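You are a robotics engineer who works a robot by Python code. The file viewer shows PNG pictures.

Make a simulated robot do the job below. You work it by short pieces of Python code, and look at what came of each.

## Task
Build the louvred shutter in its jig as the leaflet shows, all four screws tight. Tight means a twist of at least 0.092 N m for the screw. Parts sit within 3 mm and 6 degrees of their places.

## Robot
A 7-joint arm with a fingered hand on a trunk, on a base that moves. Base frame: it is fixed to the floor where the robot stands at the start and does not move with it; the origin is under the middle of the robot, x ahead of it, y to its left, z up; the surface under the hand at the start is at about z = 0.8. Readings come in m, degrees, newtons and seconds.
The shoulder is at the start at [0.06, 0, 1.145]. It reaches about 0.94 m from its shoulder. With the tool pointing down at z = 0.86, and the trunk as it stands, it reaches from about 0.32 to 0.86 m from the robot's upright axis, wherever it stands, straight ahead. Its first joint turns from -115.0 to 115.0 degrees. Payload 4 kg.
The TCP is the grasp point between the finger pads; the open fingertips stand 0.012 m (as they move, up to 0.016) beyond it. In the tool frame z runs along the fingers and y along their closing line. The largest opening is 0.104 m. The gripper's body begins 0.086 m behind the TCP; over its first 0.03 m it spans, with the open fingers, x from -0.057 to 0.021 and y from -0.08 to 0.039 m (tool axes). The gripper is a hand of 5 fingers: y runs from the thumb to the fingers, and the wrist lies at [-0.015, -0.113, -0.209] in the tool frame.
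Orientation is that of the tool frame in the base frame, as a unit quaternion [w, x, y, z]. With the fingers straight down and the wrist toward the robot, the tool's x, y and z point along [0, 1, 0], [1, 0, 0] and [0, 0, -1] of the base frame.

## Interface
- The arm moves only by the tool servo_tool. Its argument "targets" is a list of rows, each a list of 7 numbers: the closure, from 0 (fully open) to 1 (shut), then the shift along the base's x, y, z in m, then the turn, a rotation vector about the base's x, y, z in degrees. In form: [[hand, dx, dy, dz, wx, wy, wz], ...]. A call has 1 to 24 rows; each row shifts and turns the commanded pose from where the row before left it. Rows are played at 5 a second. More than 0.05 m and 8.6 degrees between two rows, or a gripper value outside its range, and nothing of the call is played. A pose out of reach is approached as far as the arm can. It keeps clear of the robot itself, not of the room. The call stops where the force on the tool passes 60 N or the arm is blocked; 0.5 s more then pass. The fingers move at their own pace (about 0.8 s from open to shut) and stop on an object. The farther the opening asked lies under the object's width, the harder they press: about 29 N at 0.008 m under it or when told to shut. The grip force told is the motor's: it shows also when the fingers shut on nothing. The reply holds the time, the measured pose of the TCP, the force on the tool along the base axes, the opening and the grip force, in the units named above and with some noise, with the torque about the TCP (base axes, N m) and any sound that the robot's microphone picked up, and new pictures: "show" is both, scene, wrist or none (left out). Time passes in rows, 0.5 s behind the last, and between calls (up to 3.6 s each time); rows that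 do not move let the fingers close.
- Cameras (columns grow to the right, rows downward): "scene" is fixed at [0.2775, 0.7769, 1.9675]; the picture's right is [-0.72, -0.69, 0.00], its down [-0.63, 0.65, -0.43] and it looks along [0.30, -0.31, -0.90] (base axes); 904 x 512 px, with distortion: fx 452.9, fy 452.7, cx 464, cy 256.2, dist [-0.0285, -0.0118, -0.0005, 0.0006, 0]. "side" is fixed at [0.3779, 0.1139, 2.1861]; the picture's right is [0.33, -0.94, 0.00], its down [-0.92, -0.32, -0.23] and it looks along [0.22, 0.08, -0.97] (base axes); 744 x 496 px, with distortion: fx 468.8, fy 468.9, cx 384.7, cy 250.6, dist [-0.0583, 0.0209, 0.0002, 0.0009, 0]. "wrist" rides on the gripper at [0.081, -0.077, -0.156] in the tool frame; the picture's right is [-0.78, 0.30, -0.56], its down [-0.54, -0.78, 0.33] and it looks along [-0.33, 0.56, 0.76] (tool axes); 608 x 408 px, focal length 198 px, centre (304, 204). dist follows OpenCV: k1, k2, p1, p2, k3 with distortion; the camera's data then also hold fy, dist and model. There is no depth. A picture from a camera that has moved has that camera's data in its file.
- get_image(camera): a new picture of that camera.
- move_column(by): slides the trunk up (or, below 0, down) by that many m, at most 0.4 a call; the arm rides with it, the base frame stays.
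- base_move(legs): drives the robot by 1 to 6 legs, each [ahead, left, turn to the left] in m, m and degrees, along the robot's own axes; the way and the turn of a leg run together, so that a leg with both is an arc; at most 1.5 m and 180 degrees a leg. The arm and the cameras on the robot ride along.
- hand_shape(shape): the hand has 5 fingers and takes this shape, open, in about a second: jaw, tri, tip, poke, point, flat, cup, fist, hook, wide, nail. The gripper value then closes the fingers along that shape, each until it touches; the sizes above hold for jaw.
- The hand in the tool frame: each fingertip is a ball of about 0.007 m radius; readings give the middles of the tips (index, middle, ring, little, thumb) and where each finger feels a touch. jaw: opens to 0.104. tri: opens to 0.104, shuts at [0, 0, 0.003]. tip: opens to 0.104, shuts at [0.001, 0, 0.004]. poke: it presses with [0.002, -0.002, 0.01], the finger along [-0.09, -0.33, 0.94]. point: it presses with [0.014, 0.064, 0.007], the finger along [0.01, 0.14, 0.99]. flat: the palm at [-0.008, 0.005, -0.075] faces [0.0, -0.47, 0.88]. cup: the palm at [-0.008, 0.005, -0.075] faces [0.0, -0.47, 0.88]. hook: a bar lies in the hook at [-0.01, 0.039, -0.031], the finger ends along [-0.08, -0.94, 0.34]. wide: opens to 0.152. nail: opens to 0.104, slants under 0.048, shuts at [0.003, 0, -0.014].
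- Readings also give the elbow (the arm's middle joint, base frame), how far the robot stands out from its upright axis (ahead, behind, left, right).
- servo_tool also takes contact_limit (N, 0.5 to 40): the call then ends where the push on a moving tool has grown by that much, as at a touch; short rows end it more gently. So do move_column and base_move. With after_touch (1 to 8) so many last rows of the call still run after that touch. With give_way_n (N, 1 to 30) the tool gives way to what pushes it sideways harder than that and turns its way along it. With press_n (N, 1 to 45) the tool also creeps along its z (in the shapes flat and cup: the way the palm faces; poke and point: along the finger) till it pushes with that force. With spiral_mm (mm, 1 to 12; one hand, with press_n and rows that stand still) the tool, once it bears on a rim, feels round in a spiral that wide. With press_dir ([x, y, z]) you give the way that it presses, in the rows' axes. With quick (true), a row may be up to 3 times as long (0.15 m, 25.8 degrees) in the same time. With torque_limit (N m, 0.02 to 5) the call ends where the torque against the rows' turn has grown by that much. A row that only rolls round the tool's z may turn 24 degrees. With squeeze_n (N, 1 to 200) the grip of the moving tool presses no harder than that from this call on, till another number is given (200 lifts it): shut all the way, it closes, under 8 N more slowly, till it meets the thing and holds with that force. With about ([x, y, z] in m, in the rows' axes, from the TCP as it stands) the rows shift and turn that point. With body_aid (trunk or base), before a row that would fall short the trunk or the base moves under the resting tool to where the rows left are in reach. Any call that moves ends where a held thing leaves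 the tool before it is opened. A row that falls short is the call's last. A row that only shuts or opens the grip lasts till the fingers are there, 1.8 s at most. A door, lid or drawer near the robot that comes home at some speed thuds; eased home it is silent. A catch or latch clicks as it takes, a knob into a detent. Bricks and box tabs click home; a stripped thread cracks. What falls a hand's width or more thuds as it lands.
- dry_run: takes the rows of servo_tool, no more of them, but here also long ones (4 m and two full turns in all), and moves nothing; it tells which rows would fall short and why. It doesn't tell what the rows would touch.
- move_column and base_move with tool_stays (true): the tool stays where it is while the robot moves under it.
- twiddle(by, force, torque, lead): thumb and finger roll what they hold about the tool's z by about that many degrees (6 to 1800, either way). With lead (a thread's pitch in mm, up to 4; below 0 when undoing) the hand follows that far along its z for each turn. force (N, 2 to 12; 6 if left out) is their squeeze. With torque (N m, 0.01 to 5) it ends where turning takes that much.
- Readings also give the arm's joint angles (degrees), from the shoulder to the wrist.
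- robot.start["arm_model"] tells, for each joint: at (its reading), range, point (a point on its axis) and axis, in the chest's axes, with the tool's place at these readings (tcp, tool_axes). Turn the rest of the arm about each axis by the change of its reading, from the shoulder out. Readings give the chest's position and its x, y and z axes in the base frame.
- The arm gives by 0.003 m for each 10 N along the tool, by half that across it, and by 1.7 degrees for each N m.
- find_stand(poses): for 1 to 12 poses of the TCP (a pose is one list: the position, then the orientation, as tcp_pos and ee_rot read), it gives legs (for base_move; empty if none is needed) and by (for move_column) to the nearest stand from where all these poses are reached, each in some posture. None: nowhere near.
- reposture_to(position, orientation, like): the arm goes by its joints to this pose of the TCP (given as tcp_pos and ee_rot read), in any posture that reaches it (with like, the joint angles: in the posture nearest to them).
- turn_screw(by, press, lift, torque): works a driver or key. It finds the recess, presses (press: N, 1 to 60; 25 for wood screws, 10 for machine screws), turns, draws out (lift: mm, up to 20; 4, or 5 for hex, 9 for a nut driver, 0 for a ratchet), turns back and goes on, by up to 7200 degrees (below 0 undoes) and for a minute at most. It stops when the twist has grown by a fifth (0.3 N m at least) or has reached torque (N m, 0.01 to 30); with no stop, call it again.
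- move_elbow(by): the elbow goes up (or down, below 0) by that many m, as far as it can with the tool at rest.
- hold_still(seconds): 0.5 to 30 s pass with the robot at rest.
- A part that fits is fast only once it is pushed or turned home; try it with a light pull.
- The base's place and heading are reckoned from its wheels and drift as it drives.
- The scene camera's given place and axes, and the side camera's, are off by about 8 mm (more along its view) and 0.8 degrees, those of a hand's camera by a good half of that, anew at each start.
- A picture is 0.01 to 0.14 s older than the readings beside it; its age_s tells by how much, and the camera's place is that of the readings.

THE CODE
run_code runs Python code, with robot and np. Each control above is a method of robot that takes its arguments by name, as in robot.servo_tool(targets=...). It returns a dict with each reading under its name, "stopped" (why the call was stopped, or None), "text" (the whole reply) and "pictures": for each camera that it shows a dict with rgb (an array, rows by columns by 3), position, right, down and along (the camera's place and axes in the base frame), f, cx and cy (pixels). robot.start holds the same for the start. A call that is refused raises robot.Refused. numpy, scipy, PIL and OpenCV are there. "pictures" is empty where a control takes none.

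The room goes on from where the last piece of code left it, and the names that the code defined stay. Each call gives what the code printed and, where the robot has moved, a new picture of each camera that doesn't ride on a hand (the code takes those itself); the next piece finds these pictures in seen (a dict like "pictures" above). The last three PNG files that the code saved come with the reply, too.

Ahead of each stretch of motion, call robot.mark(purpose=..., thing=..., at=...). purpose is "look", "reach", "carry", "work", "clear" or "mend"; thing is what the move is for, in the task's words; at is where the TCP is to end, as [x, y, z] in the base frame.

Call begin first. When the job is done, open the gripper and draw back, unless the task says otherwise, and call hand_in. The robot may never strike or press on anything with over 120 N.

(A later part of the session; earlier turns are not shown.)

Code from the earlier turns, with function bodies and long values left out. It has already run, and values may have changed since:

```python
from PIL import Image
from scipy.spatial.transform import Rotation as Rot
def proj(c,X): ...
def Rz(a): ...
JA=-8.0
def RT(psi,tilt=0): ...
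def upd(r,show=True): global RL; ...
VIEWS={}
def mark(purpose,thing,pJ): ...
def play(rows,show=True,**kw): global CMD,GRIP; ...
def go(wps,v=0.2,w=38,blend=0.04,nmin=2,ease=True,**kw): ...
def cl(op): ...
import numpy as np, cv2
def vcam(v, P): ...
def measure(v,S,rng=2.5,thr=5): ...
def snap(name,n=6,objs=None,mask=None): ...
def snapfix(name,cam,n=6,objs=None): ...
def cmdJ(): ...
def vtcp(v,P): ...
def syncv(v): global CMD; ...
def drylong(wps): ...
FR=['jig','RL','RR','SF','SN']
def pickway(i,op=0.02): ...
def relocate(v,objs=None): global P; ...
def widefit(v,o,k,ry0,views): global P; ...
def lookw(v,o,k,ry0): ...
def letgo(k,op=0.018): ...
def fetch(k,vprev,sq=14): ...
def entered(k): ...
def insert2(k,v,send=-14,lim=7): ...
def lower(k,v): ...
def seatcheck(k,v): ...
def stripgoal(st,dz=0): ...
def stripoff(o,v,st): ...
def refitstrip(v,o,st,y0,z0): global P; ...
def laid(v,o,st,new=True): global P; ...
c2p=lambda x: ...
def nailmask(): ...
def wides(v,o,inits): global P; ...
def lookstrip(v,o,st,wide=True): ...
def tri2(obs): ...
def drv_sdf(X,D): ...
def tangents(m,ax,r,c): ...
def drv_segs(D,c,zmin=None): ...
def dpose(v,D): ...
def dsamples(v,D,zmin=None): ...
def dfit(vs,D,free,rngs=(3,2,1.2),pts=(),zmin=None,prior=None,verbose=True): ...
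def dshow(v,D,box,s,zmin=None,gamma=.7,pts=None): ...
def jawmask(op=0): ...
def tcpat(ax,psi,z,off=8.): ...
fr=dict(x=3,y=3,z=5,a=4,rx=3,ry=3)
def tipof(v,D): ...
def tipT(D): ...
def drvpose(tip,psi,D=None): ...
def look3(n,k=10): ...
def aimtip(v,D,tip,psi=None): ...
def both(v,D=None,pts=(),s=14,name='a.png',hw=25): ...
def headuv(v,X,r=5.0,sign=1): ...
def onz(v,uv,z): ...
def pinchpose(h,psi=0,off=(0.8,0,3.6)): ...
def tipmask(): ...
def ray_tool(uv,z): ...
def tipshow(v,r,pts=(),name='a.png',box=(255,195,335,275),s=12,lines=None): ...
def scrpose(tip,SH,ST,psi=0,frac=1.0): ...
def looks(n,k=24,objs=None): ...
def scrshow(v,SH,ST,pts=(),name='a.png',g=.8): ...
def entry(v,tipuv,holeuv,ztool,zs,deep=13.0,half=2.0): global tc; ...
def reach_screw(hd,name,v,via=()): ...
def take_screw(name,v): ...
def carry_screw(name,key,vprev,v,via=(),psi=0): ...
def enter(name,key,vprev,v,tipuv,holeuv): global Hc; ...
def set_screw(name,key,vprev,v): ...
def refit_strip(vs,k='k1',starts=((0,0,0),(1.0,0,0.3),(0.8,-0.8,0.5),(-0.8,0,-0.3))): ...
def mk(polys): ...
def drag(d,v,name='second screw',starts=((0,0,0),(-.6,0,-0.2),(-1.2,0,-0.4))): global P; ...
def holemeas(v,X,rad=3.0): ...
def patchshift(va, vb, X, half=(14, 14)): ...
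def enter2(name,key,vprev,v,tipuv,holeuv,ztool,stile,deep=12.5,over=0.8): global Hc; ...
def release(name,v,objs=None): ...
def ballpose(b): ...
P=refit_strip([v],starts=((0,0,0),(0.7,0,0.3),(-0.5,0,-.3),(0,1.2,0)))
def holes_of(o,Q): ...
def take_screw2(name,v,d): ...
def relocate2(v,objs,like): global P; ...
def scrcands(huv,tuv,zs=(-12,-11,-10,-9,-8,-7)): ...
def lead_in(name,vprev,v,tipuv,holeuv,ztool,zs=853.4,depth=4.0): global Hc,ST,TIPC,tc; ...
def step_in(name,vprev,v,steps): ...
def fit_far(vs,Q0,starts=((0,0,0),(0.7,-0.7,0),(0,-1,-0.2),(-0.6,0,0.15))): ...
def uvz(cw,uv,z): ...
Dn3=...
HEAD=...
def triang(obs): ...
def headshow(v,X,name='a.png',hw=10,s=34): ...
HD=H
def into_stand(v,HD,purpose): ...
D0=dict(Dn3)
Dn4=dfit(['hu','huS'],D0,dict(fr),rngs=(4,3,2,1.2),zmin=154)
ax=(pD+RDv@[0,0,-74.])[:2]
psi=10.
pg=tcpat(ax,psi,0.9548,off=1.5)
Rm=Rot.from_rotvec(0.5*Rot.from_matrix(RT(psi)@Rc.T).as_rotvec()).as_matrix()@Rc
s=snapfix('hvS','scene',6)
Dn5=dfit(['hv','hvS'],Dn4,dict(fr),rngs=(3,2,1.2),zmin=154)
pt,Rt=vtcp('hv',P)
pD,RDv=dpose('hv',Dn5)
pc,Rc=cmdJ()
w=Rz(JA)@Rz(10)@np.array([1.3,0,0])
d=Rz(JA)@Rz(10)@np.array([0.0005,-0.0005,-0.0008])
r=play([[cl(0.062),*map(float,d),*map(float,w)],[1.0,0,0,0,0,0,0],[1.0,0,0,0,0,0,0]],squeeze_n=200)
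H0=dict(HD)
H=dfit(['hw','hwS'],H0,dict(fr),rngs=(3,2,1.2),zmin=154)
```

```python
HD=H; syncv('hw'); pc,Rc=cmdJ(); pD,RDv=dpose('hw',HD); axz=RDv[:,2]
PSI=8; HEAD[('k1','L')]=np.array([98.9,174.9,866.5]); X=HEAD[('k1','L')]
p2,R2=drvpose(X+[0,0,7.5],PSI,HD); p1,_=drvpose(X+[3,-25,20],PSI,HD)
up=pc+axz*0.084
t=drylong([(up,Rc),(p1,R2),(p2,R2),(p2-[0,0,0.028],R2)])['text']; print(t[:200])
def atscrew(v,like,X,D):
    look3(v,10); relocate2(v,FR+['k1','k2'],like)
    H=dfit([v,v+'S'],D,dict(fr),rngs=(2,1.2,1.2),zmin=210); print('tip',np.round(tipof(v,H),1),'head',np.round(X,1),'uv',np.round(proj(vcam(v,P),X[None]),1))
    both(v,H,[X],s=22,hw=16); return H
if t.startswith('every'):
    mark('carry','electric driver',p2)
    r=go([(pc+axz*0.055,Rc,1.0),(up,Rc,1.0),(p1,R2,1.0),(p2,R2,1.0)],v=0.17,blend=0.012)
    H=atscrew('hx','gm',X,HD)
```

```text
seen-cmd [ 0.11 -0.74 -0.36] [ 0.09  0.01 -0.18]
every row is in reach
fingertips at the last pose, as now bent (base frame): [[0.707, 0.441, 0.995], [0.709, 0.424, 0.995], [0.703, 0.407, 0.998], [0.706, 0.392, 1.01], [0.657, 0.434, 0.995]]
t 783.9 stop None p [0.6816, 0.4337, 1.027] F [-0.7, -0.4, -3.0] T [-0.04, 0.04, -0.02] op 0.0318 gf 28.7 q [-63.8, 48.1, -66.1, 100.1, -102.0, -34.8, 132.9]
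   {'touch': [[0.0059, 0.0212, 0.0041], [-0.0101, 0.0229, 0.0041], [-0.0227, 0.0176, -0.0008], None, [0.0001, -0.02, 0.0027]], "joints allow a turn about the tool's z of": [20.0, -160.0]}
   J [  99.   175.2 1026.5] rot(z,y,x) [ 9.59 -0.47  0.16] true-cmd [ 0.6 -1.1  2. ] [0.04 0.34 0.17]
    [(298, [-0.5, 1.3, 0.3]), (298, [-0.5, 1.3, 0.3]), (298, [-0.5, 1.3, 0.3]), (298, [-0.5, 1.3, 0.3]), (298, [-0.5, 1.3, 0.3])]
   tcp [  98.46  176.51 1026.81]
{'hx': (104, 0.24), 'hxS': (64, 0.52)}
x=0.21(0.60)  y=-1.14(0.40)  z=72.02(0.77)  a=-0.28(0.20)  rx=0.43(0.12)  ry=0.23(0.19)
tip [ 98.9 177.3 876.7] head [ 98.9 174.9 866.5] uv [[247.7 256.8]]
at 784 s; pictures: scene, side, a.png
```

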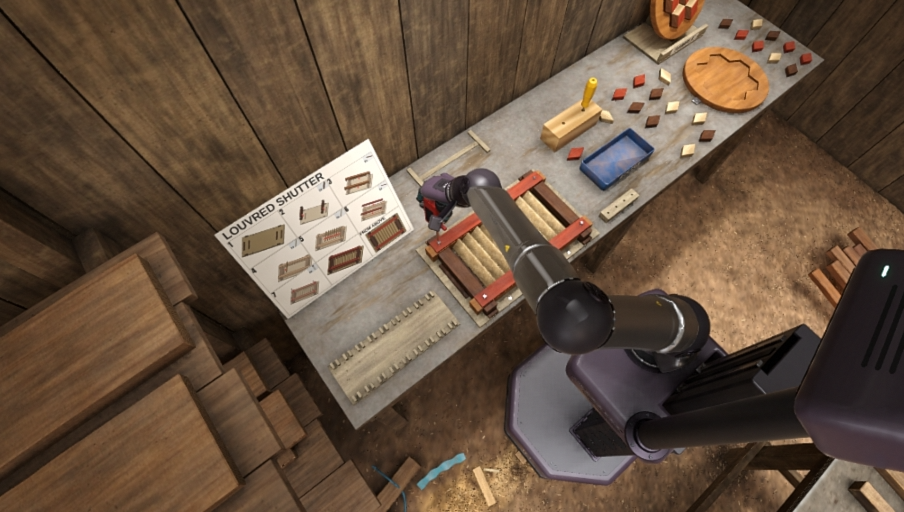

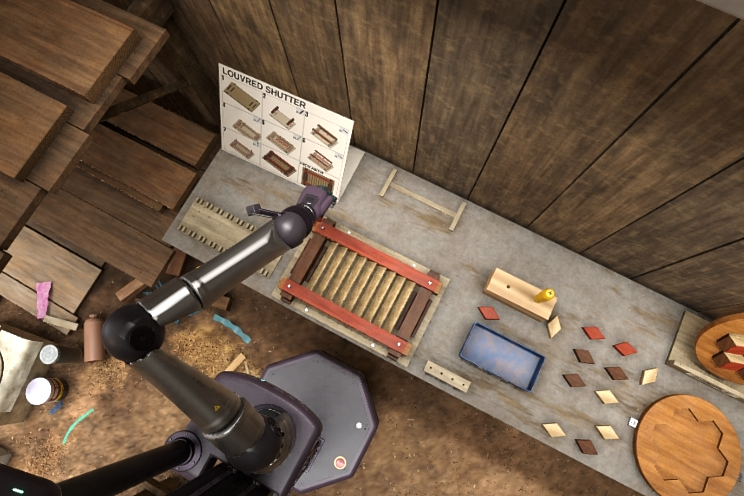

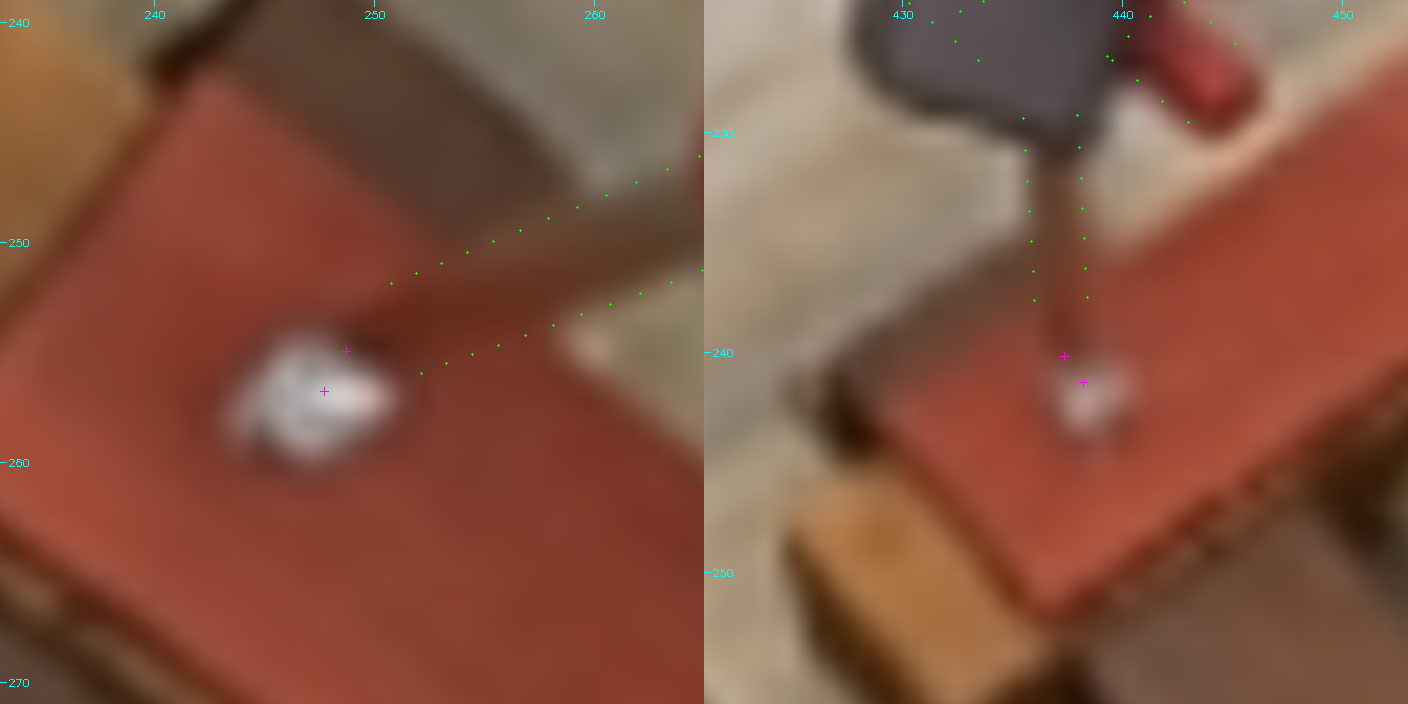

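```python
def drive(name,v,v2,v3,Xa,D,press=25):
    global HD
    p,R=aimtip(v,D,Xa+[0,0,5.5]); mark('reach',name,p)
    r=go([(p,R,1.0)],v=0.02,nmin=3)
    look3(v2,8); relocate2(v2,FR+['k1','k2'],v)
    H=dfit([v2,v2+'S'],D,dict(fr),rngs=(1.5,1.2,1.2),zmin=210); e=tipof(v2,H)-Xa; print('tip-head',np.round(e,1)); HD=H
    if np.hypot(*e[:2])>1.6 or not 3<e[2]<9.5:
        both(v2,H,[Xa],s=22,hw=16); print('aim not good enough; not driven'); return
    pc,Rc=cmdJ(); mark('work',name,pc+[0,0,-0.014])
    r=upd(robot.turn_screw(by=7200,press=press,lift=4,torque=0.16)); print(r['fingertips']); print([l for l in r['text'].split('\n') if 'sound' in l or 'hear' in l])
    look3(v3,8); relocate2(v3,FR+['k1','k2'],v2); syncv(v3)
    HD=refit_driver(v3,H); both(v3,HD,[np.r_[Xa[:2],856.4]],s=18,hw=20,name='b.png'); return r
def refit_driver(v,D):
    best=[]
    for dz in(0,4):
      for a in(0,9,18,27):
        H0=dict(D); H0['z']+=dz; H0['a']+=a; H0['y']-=a*0.33; H0['rx']+=a*0.12
        try: Hh=dfit([v,v+'S'],H0,{'x':5,'y':5,'z':6,'a':10,'rx':4,'ry':4},rngs=(4,3,2,1.2),zmin=210,verbose=False)
        except Exception as e: continue
        n=0
        for vv in(v,v+'S'):
            for key,t,S in dsamples(vv,Hh,210):
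                off,g,ok=measure(vv,S,1.2); n+=int((ok&(g>8)&(np.abs(off)<0.5)).sum())
        best.append((n,Hh))
    best.sort(key=lambda x:-x[0])
    for n,Hh in best[:3]: print(n,{k:round(Hh[k],1) for k in fr},np.round(tipof(v,Hh),1))
    H=best[0][1]; Image.fromarray(dshow(v,H,(230,160,400,310),6,zmin=215)).save('a.png'); return H
r=drive('far left screw','hx','hy','hz',X+[-0.2,-0.1,0],H)
```

```text
tip now [ 98.9 177.3 876.7] shift [-0.2 -2.5 -4.7] upright by [-0.55  0.16  0.  ]
t 785.0 stop None p [0.6831, 0.4323, 1.0214] F [-0.4, -0.3, -4.1] T [0.01, 0.0, -0.03] op 0.0318 gf 29.4 q [-63.6, 48.4, -65.5, 100.4, -101.0, -33.8, 131.8]
   {'touch': [[0.0066, 0.0217, 0.0038], [-0.0104, 0.0218, 0.0035], [-0.0218, 0.0175, 0.0], None, [0.0015, -0.0206, 0.0027]], "joints allow a turn about the tool's z of": [20.0, -160.0]}
   J [  99.4  173.  1022.2] rot(z,y,x) [ 9.54 -0.87 -0.17] true-cmd [ 0.8 -2.2  2.2] [ 0.25 -0.22  0.12]
    [(291, [-0.9, 2.3, -0.1]), (291, [-0.9, 2.3, -0.1]), (291, [-0.9, 2.3, -0.1]), (291, [-0.9, 2.3, -0.1]), (291, [-0.8, 2.3, -0.1])]
   tcp [  98.5   175.32 1022.04]
{'hy': (105, 0.24), 'hyS': (53, 0.54)}
x=0.26(0.62)  y=-1.01(0.41)  z=71.93(0.79)  a=-0.33(0.21)  rx=0.25(0.12)  ry=0.20(0.20)
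tip-head [ 1.5 -0.   5.3]
t 817.2 stop the bit climbs out: the screw is home, or wants a harder push p [0.6833, 0.4294, 1.0064] F [-0.4, -0.1, -3.4] T [-0.01, 0.01, -0.01] op 0.0321 gf 29.1 q [-61.9, 49.1, -62.8, 101.1, -97.4, -31.9, 127.9]
   {'touch': [[0.0064, 0.0211, 0.0039], [-0.0116, 0.0246, 0.0041], [-0.0215, 0.0152, -0.0011], None, [-0.0053, -0.0191, 0.003]], 'turned': 0.0}
[[0.0066, 0.0253, 0.005], [-0.011, 0.0288, 0.0055], [-0.028, 0.0162, -0.001], [-0.0432, 0.0202, -0.0119], [-0.0063, -0.024, 0.0018]]
[]
    [(299, [0.5, 0.8, -0.5]), (298, [0.5, 0.8, -0.6]), (299, [0.5, 0.8, -0.6]), (300, [0.6, 0.9, -0.7]), (300, [0.6, 0.9, -0.8])]
   tcp [  99.45  173.6  1005.25]
   seen-cmd [  0.81  -1.62 -14.68] [ 0.26 -0.37  0.34]
172 {'x': 4.3, 'y': -7.1, 'z': 73.4, 'a': 11.5, 'rx': 2.9, 'ry': 1.3} [ 98.6 175.6 856.7]
172 {'x': 4.3, 'y': -7.0, 'z': 73.4, 'a': 11.5, 'rx': 2.9, 'ry': 1.3} [ 98.6 175.6 856.8]
172 {'x': 4.3, 'y': -7.1, 'z': 73.4, 'a': 11.5, 'rx': 2.9, 'ry': 1.3} [ 98.6 175.6 856.8]
at 817 s; pictures: scene, side, a.png, b.png
```

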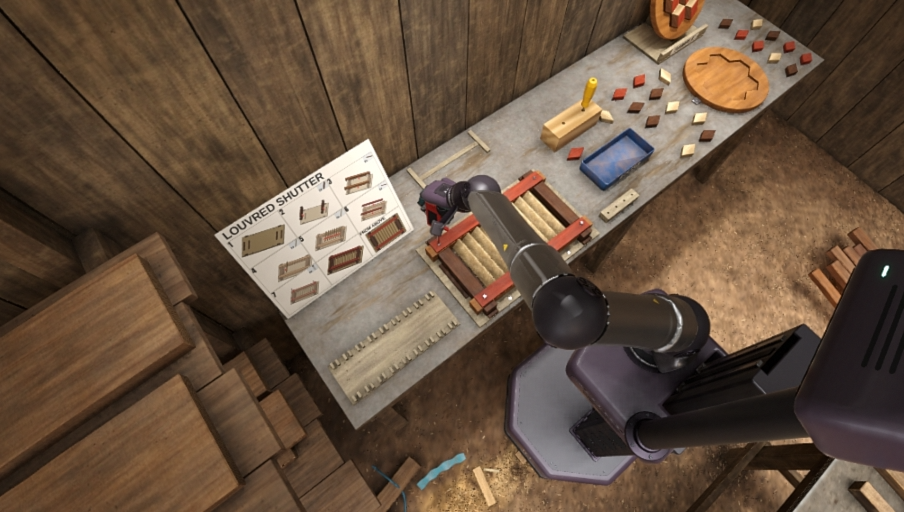

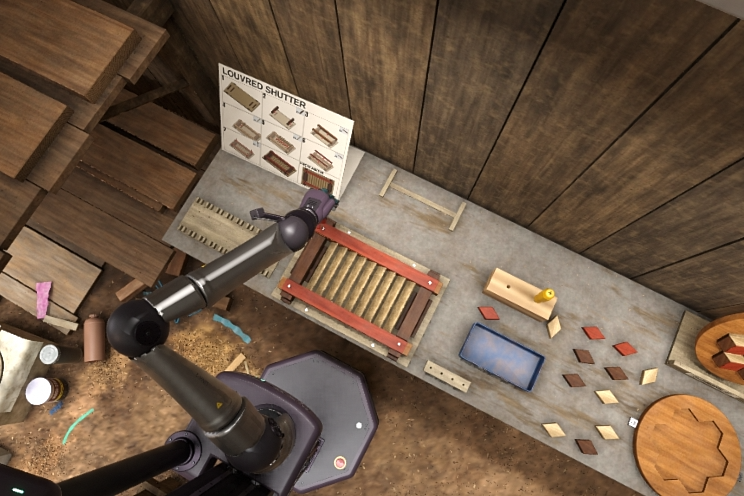

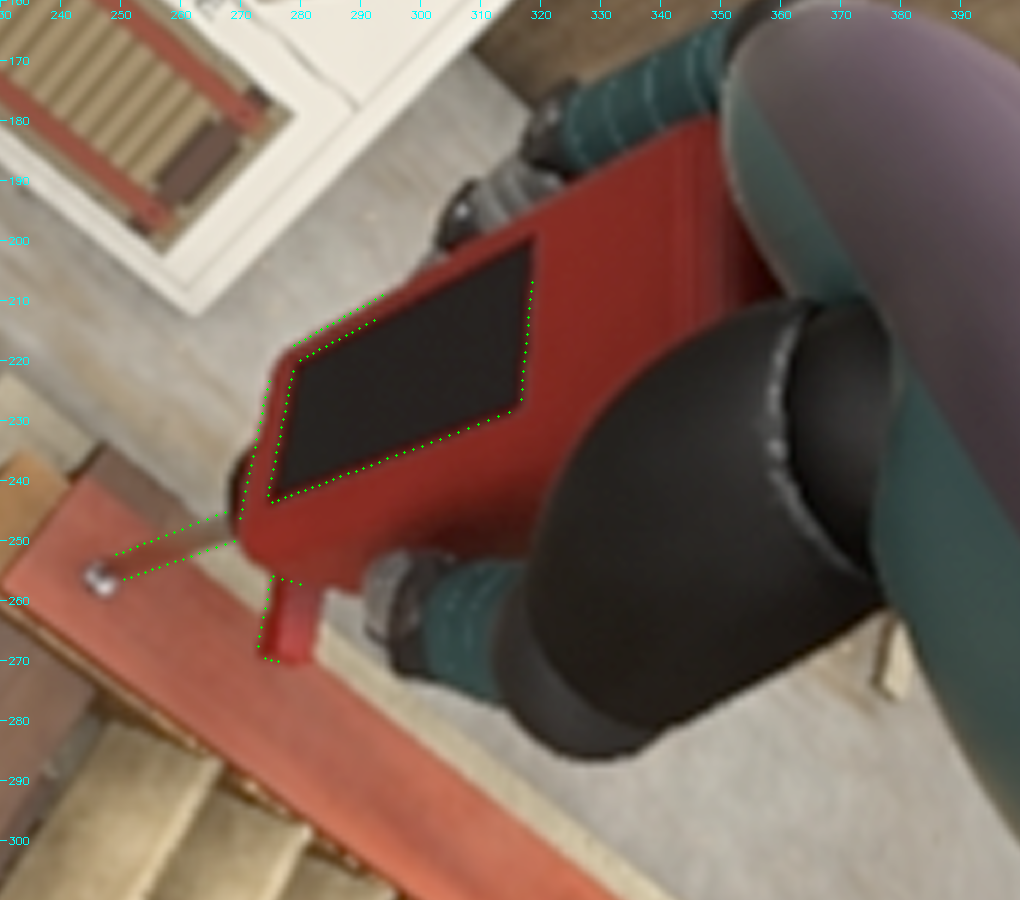

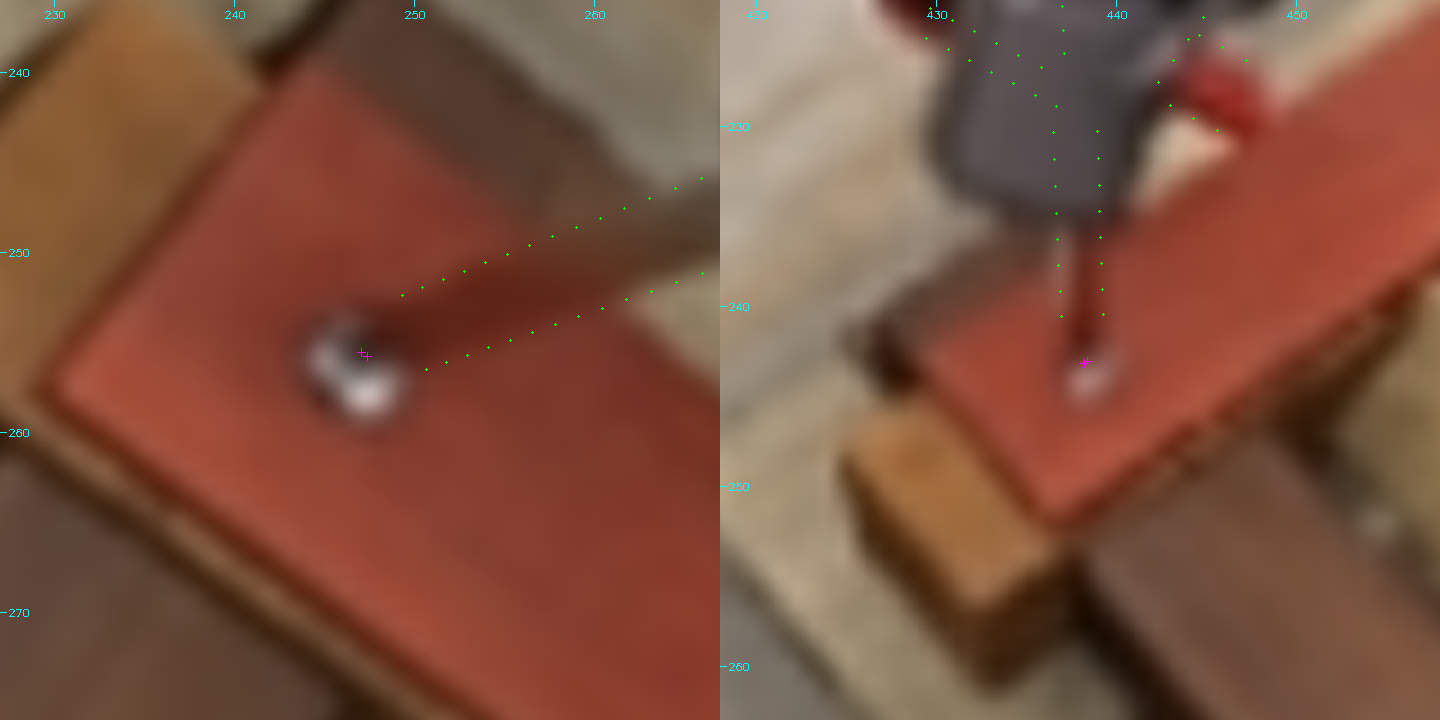

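```python
HEAD[('k2','L')]=np.array([-97.2,175.4,866.5]); X=HEAD[('k2','L')]; pc,Rc=cmdJ(); t0=tipof('hz',HD)
PSI=19
p2,R2=drvpose(X+[0,0,7.5],PSI,HD); p1,_=drvpose(X+[22,0,17],PSI,HD); p0,_=drvpose(t0+[-12,0,22],PSI,HD)
t=drylong([(p0,R2),(p1,R2),(p2,R2),(p2-[0,0,0.028],R2)])['text']; print(t[:200])
if t.startswith('every'):
    mark('carry','electric driver',p2)
    r=go([(pc+[0,0,0.010],Rc,1.0),(p0,R2,1.0),(p1,R2,1.0),(p2,R2,1.0)],v=0.13,blend=0.008)
    H=atscrew('ia','hz',X,HD)
```

```text
every row is in reach
fingertips at the last pose, as now bent (base frame): [[0.511, 0.468, 0.991], [0.515, 0.45, 0.991], [0.502, 0.433, 0.997], [0.506, 0.419, 1.009], [0.462, 0.455, 0.992]]
t 821.2 stop None p [0.4845, 0.4607, 1.0225] F [0.4, -0.3, -3.0] T [0.01, 0.0, 0.0] op 0.0321 gf 28.8 q [-97.5, 99.3, -113.5, 133.9, -74.9, -82.4, 138.7]
   {'touch': [[0.0054, 0.0205, 0.0044], [-0.0121, 0.0245, 0.0052], [-0.0226, 0.0145, -0.0013], None, [-0.0063, -0.0196, 0.0019]], "joints allow a turn about the tool's z of": [20.0, -290.0]}
   J [ -99.6  178.1 1024.4] rot(z,y,x) [ 7.5  -2.57 -2.22] true-cmd [-0.1 -0.8  1.9] [ 0.09 -0.34 -0.01]
    [(205, [-1.3, 0.8, -0.9]), (205, [-1.3, 0.8, -0.9]), (205, [-1.3, 0.8, -0.9]), (205, [-1.3, 0.8, -0.9]), (205, [-1.3, 0.8, -0.9])]
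   tcp [-101.05  178.98 1023.35]
{'ia': (141, 0.25), 'iaS': (64, 0.44)}
x=4.60(0.31)  y=-7.06(0.22)  z=73.49(0.38)  a=12.28(0.18)  rx=2.80(0.10)  ry=1.57(0.09)
tip [-98.5 175.  875. ] head [-97.2 175.4 866.5] uv [[245.4 256. ]]
at 821 s; pictures: scene, side, a.png
```

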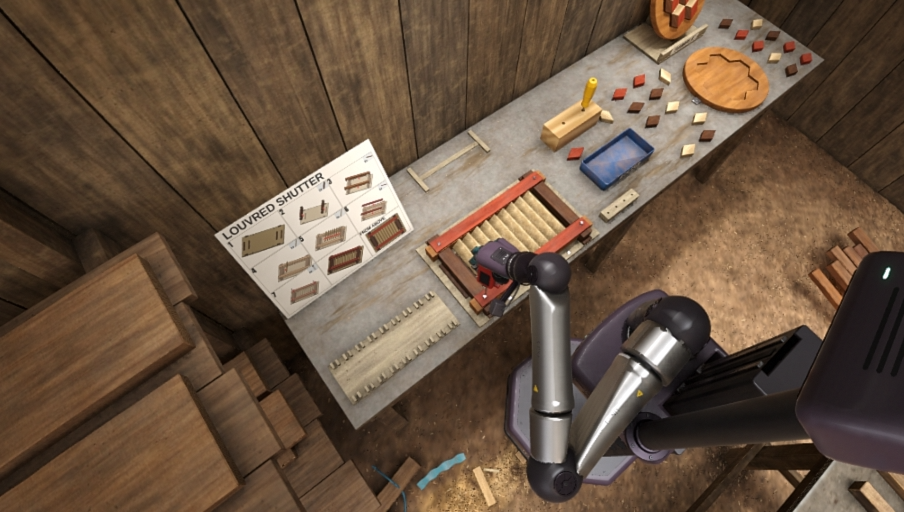

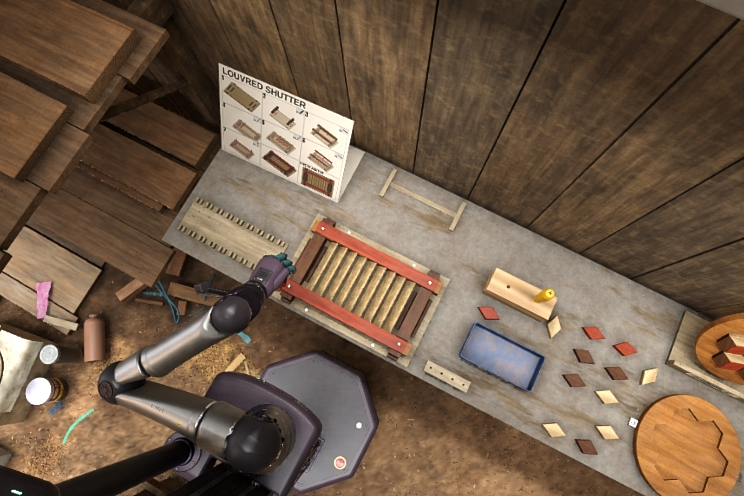

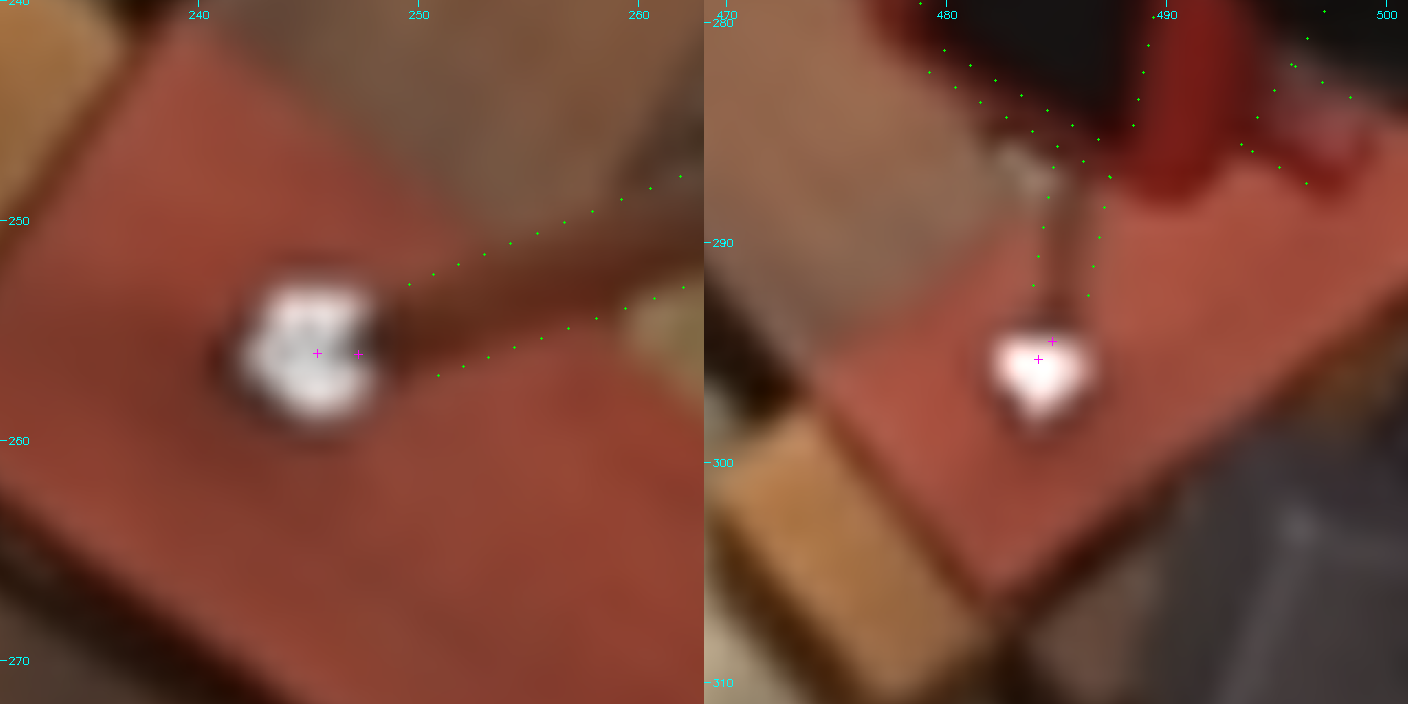

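```python
def aimtip(v,D,tip,psi=None,mix=0.5):
    p,R=dpose(v,D); t=p+R@[0,0,-D['Lt']]; ptc,Rtc=vtcp(v,P); pc,Rc=cmdJ()
    z=(1-mix)*R[:,2]-mix*Rtc[:,2]; z/=np.linalg.norm(z); ax=np.cross(z,[0,0,1]); dR=Rot.from_rotvec(ax/ max(np.linalg.norm(ax),1e-9)*np.arcsin(np.linalg.norm(ax))).as_matrix()
    print('   tip now',np.round(t,1),'shift',np.round(np.array(tip)-t,1),'upright by',np.round(np.degrees(Rot.from_matrix(dR).as_rotvec()),2))
    return pc+(np.array(tip)+dR@(ptc-t)-ptc)/1000, dR@Rc
r=drive('near left screw','ia','ib','ic',X,H)
```

```text
tip now [-98.5 175.  875. ] shift [ 1.3  0.4 -3. ] upright by [1.15 1.29 0.  ]
t 822.2 stop None p [0.4892, 0.4587, 1.0201] F [-0.7, -0.6, -3.0] T [0.01, 0.01, 0.02] op 0.0321 gf 29.0 q [-95.6, 98.1, -112.6, 133.0, -74.4, -83.1, 137.7]
   {'touch': [[0.0059, 0.0211, 0.0041], [-0.012, 0.0243, 0.005], [-0.023, 0.0155, -0.0011], None, [-0.0059, -0.0195, 0.0023]], "joints allow a turn about the tool's z of": [20.0, -300.0]}
   J [ -95.8  175.3 1020.1] rot(z,y,x) [ 7.59 -1.1  -1.36] true-cmd [-0.9 -1.   0.6] [-0.2  -0.16  0.03]
    [(199, [-0.6, 1.8, 0.3]), (199, [-0.6, 1.8, 0.3]), (199, [-0.6, 1.8, 0.3]), (198, [-0.6, 1.8, 0.3]), (199, [-0.6, 1.8, 0.3])]
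   tcp [ -96.46  177.12 1020.4 ]
{'ib': (136, 0.21), 'ibS': (61, 0.45)}
x=4.52(0.37)  y=-7.14(0.25)  z=73.40(0.43)  a=12.04(0.20)  rx=2.79(0.11)  ry=1.53(0.10)
tip-head [-0.3 -0.1  5.4]
t 851.5 stop the bit climbs out: the screw is home, or wants a harder push p [0.4875, 0.4613, 1.0042] F [-0.3, -0.2, -3.0] T [-0.05, 0.04, 0.0] op 0.0324 gf 28.8 q [-99.7, 99.9, -109.1, 134.1, -73.0, -78.1, 138.9]
   {'touch': [[0.0057, 0.0206, 0.0047], [-0.0121, 0.0244, 0.005], [-0.0222, 0.0136, -0.001], None, [-0.0035, -0.0203, 0.0015]], 'turned': 0.0}
[[0.0066, 0.0253, 0.005], [-0.011, 0.0288, 0.0055], [-0.0278, 0.0149, -0.0011], [-0.0432, 0.0202, -0.0119], [-0.0044, -0.0231, 0.002]]
[]
    [(198, [0.2, 2.3, 0.6]), (198, [0.2, 2.3, 0.6]), (198, [0.2, 2.3, 0.6]), (198, [0.2, 2.3, 0.6]), (198, [0.2, 2.3, 0.6])]
   tcp [ -99.27  180.67 1005.06]
   seen-cmd [ -4.34   4.42 -14.48] [-2.2  -1.94  0.24]
186 {'x': 3.4, 'y': -6.2, 'z': 74.9, 'a': 10.3, 'rx': 3.0, 'ry': 1.5} [-96.5 175.6 858.1]
186 {'x': 3.5, 'y': -6.2, 'z': 74.8, 'a': 10.3, 'rx': 3.0, 'ry': 1.5} [-96.5 175.6 858.1]
186 {'x': 3.4, 'y': -6.1, 'z': 74.9, 'a': 10.3, 'rx': 3.0, 'ry': 1.5} [-96.5 175.6 858.1]
at 852 s; pictures: scene, side, a.png, b.png
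```

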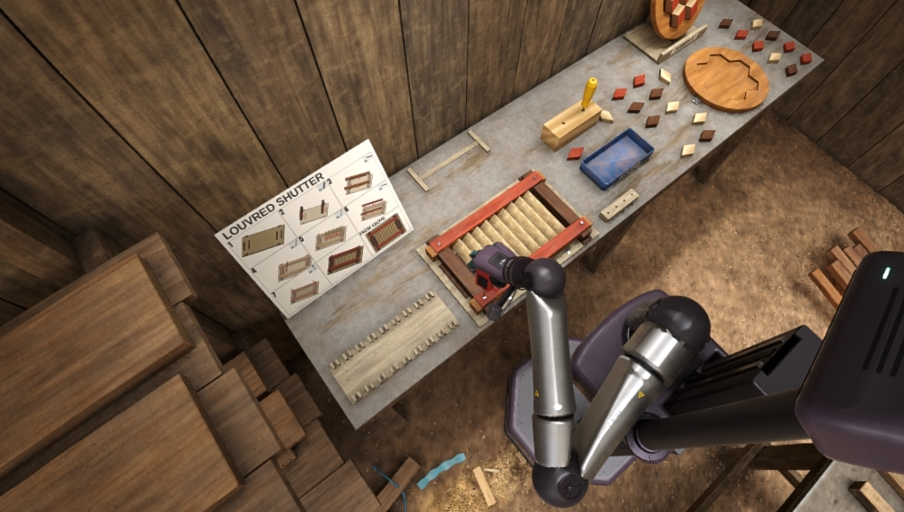

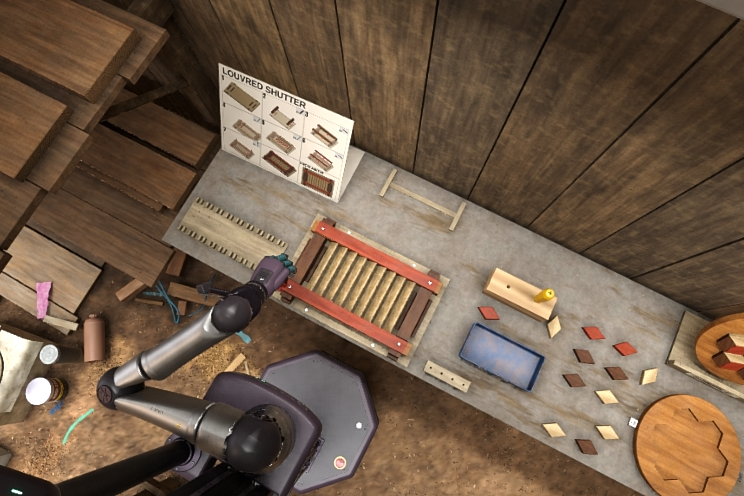

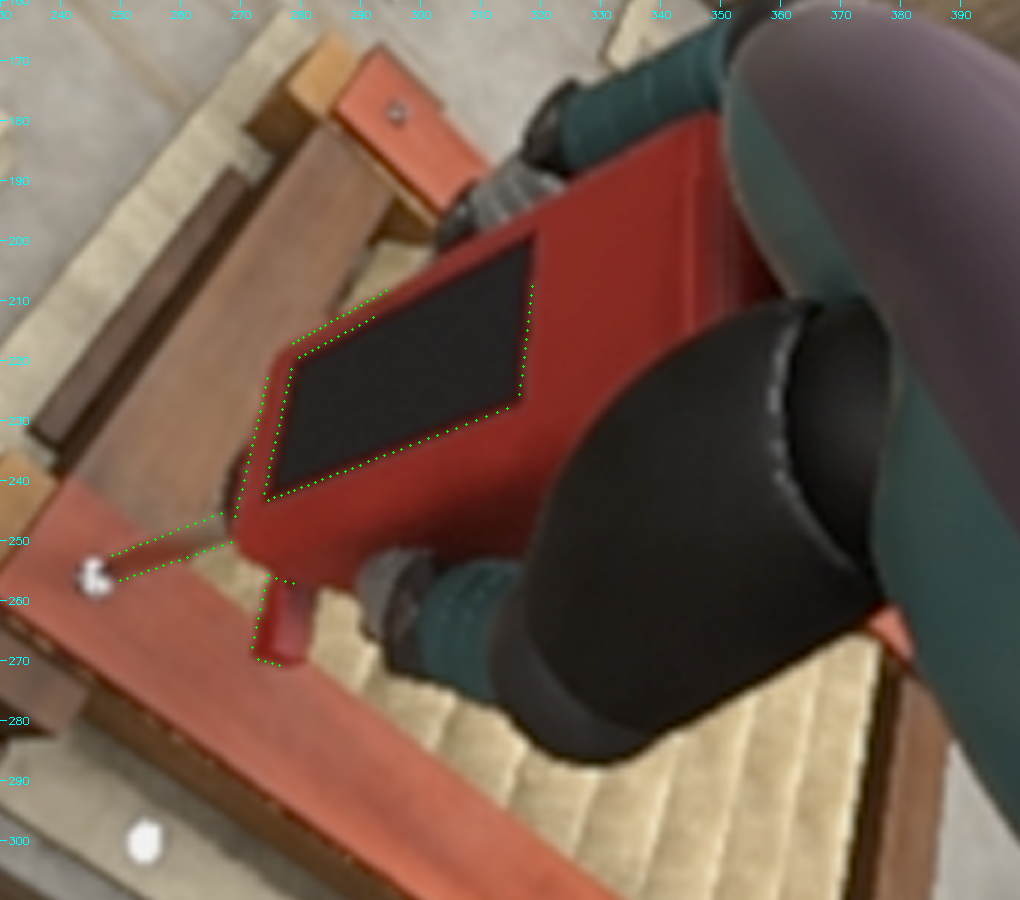

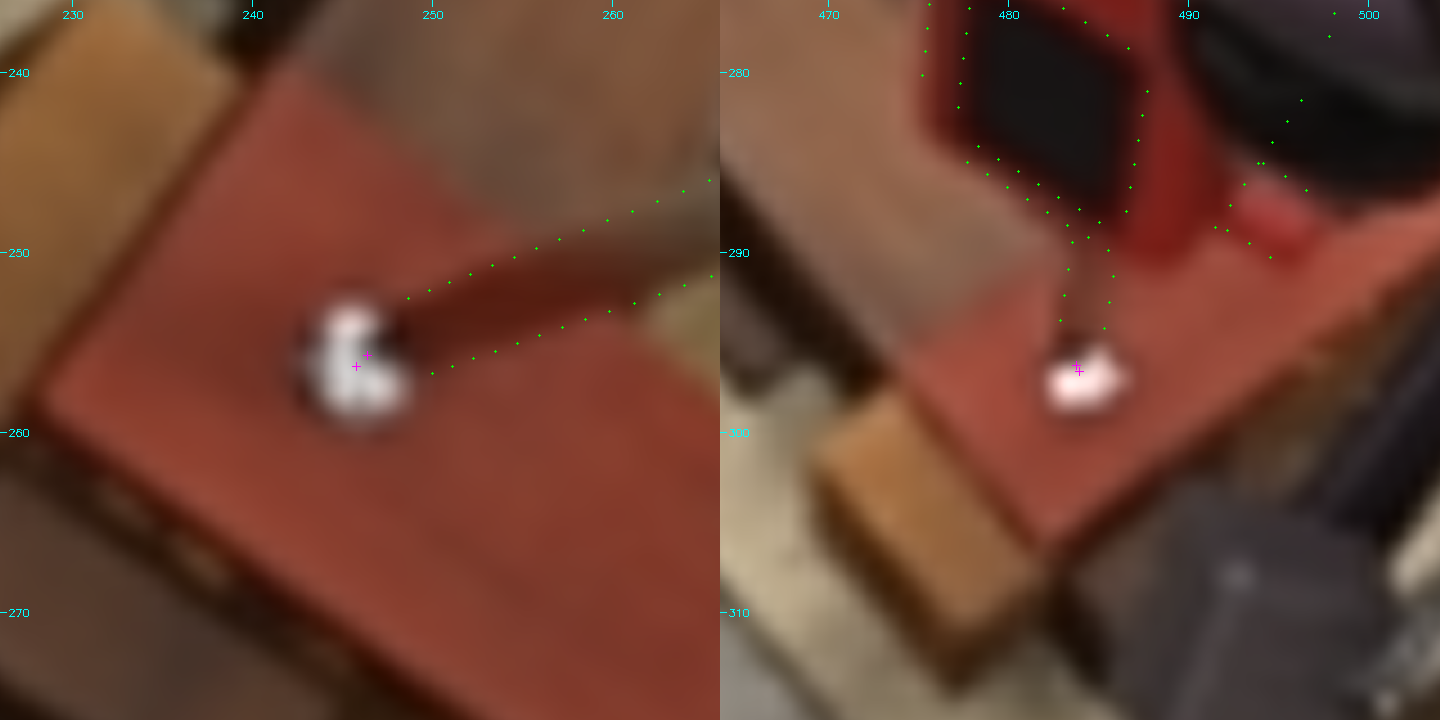

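```python
X=HEAD[('k2','R')].copy(); X[2]=866.4; pc,Rc=cmdJ(); t0=tipof('ic',HD)
PSI=18
def mixpose(tip,psi,D,mix=0.5):
    t,Rd=tipT(D); R=Rz(psi)@Rd.T; z=(1-mix)*np.array([0,0,1.])-mix*R[:,2]; z/=np.linalg.norm(z); ax=np.cross(z,[0,0,1]); R=Rot.from_rotvec(ax).as_matrix()@R
    return (np.array(tip)-R@t)/1000,R
p2,R2=mixpose(X+[0,0,7.0],PSI,HD); p1,_=mixpose(X+[2,24,16],PSI,HD); p0,_=mixpose(t0+[2,-14,21],PSI,HD); pm,_=mixpose(np.array([-70,0,884.]),PSI,HD)
t=drylong([(p0,R2),(pm,R2),(p1,R2),(p2,R2),(p2-[0,0,0.028],R2)])['text']; print(t[:300])
if t.startswith('every'):
    mark('carry','electric driver',p2)
    r=go([(pc+[0,0,0.009],Rc,1.0),(p0,R2,1.0),(pm,R2,1.0),(p1,R2,1.0),(p2,R2,1.0)],v=0.15,blend=0.02)
    H=atscrew('id','hh',X,HD)
```

```text
every row is in reach
fingertips at the last pose, as now bent (base frame): [[0.471, 0.117, 0.988], [0.475, 0.099, 0.987], [0.461, 0.082, 0.994], [0.466, 0.067, 1.005], [0.422, 0.104, 0.989]]
t 855.3 stop None p [0.4469, 0.1091, 1.02] F [0.5, 0.5, -3.7] T [-0.01, 0.03, 0.01] op 0.032 gf 28.9 q [-24.5, 69.2, -96.6, 127.0, -74.5, -95.3, 68.5]
   {'touch': [[0.0059, 0.0213, 0.0043], [-0.0123, 0.0244, 0.0048], [-0.0216, 0.0158, -0.0008], None, [-0.005, -0.0201, 0.0019]], "joints allow a turn about the tool's z of": [80.0, -300.0]}
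   J [ -94.8 -176.5 1021.3] rot(z,y,x) [ 7.81 -1.1  -1.51] true-cmd [ 1.3 -1.4  0.9] [-0.33  0.04  0.08]
    [(537, [-0.4, 1.0, -1.8]), (537, [-0.4, 1.0, -1.8]), (537, [-0.4, 1.1, -1.8]), (537, [-0.4, 1.0, -1.8]), (537, [-0.4, 1.1, -1.8])]
   tcp [ -95.18 -175.31 1019.44]
{'id': (143, 0.24), 'idS': (34, 0.78)}
x=4.40(0.41)  y=-6.89(0.28)  z=73.73(0.47)  a=11.04(0.20)  rx=3.02(0.12)  ry=1.64(0.11)
tip [ -96.8 -176.3  871.3] head [ -97.8 -174.6  866.4] uv [[244.2 256.3]]
at 855 s; pictures: scene, side, a.png
```

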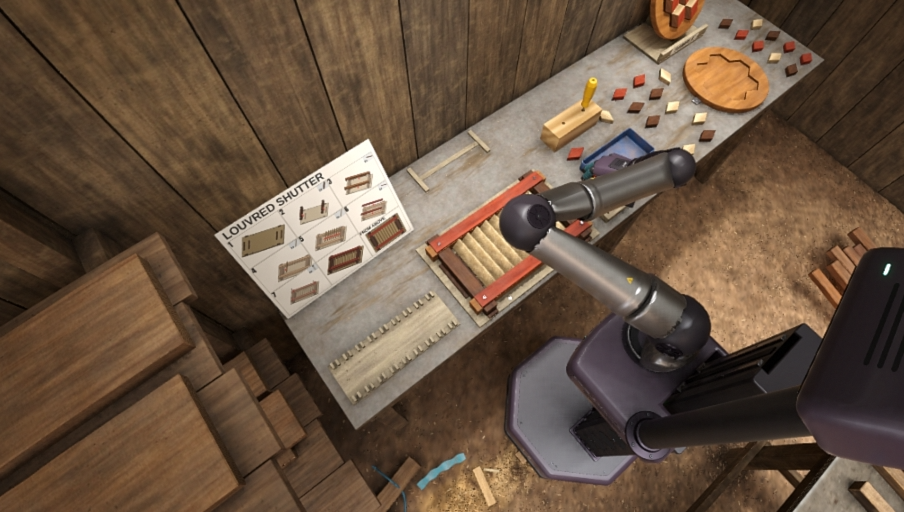

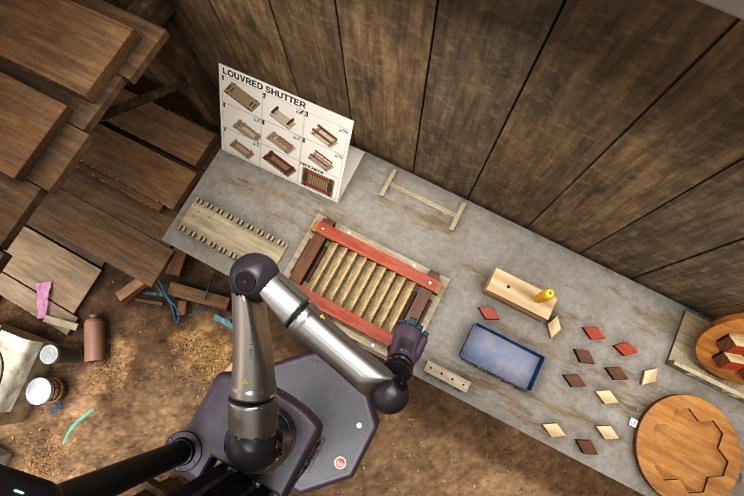

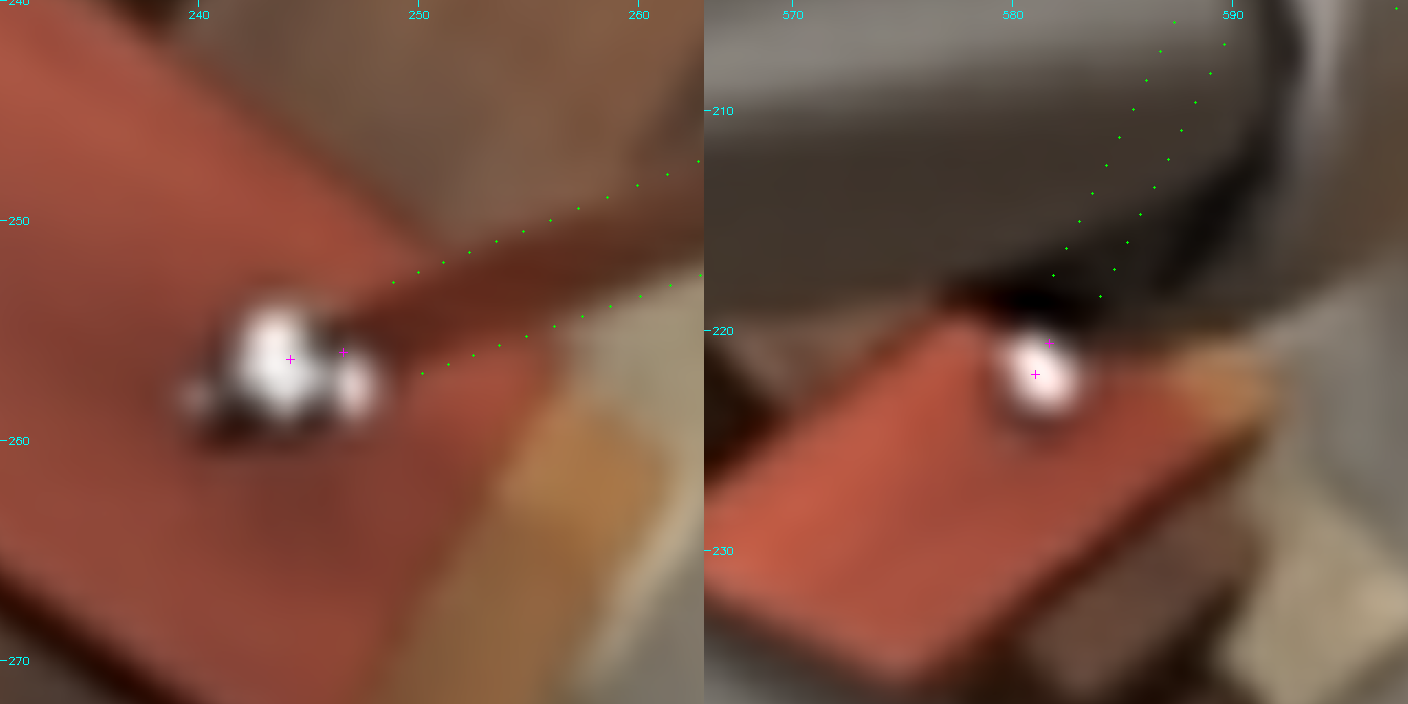

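```python
Xv=onz('id',np.array([244.7,256.5]),X[2]); print(np.round(Xv,1)); Xa=0.35*X+0.65*Xv
r=drive('near right screw','id','ie','if',Xa,H)
```

```text
[ -97.6 -175.4  866.4]
   tip now [ -96.8 -176.3  871.3] shift [-0.8  1.1  0.6] upright by [ 0.3  -0.16  0.  ]
t 856.1 stop None p [0.4445, 0.1099, 1.0194] F [-0.2, -0.5, -4.4] T [0.01, 0.04, 0.02] op 0.032 gf 29.3 q [-24.2, 68.9, -96.6, 127.3, -74.6, -95.7, 68.2]
   {'touch': [[0.0058, 0.0212, 0.0037], [-0.0118, 0.0232, 0.0056], [-0.0222, 0.0152, -0.0014], None, [-0.0047, -0.0204, 0.0014]], "joints allow a turn about the tool's z of": [80.0, -300.0]}
   J [ -96.4 -174.5 1019.2] rot(z,y,x) [ 7.73 -1.35 -1.08] true-cmd [ 0.8  0.2 -1.8] [-0.2  -0.04  0.01]
    [(525, [-0.3, -0.3, -0.2]), (524, [-0.3, -0.3, -0.2]), (524, [-0.3, -0.3, -0.2]), (524, [-0.3, -0.3, -0.2]), (525, [-0.3, -0.3, -0.2])]
   tcp [ -96.68 -174.93 1019.1 ]
{'ie': (142, 0.22), 'ieS': (33, 0.68)}
x=4.38(0.37)  y=-6.88(0.25)  z=73.72(0.42)  a=11.01(0.20)  rx=3.03(0.11)  ry=1.65(0.11)
tip-head [-0.2  0.1  4.5]
t 884.0 stop the bit climbs out: the screw is home, or wants a harder push p [0.4432, 0.1157, 1.0035] F [-0.8, -0.8, -2.2] T [-0.01, -0.01, 0.01] op 0.032 gf 29.0 q [-18.6, 28.7, -69.0, 130.8, -87.6, -52.2, 56.3]
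   {'touch': [[0.0059, 0.02, 0.0036], [-0.0118, 0.0249, 0.0046], [-0.0218, 0.014, -0.002], None, [-0.0062, -0.0199, 0.002]], 'turned': 0.0}
[[0.0064, 0.0244, 0.0042], [-0.011, 0.0288, 0.0055], [-0.0285, 0.015, -0.001], [-0.0432, 0.0202, -0.0119], [-0.0075, -0.0254, 0.0018]]
[]
    [(555, [-1.2, 0.2, -1.4]), (555, [-1.2, 0.2, -1.4]), (555, [-1.2, 0.2, -1.4]), (556, [-1.3, 0.1, -1.4]), (555, [-1.2, 0.2, -1.4])]
   tcp [ -99.16 -169.38 1003.76]
   seen-cmd [ -1.9    5.37 -17.3 ] [-2.8  -1.8   0.33]
224 {'x': 5.7, 'y': -8.8, 'z': 72.5, 'a': 13.7, 'rx': 4.1, 'ry': 2.1} [ -97.4 -175.2  854.7]
224 {'x': 5.7, 'y': -8.8, 'z': 72.5, 'a': 13.7, 'rx': 4.0, 'ry': 2.0} [ -97.4 -175.2  854.7]
222 {'x': 5.7, 'y': -8.8, 'z': 72.5, 'a': 13.7, 'rx': 4.1, 'ry': 2.1} [ -97.4 -175.2  854.7]
at 884 s; pictures: scene, side, a.png, b.png
```

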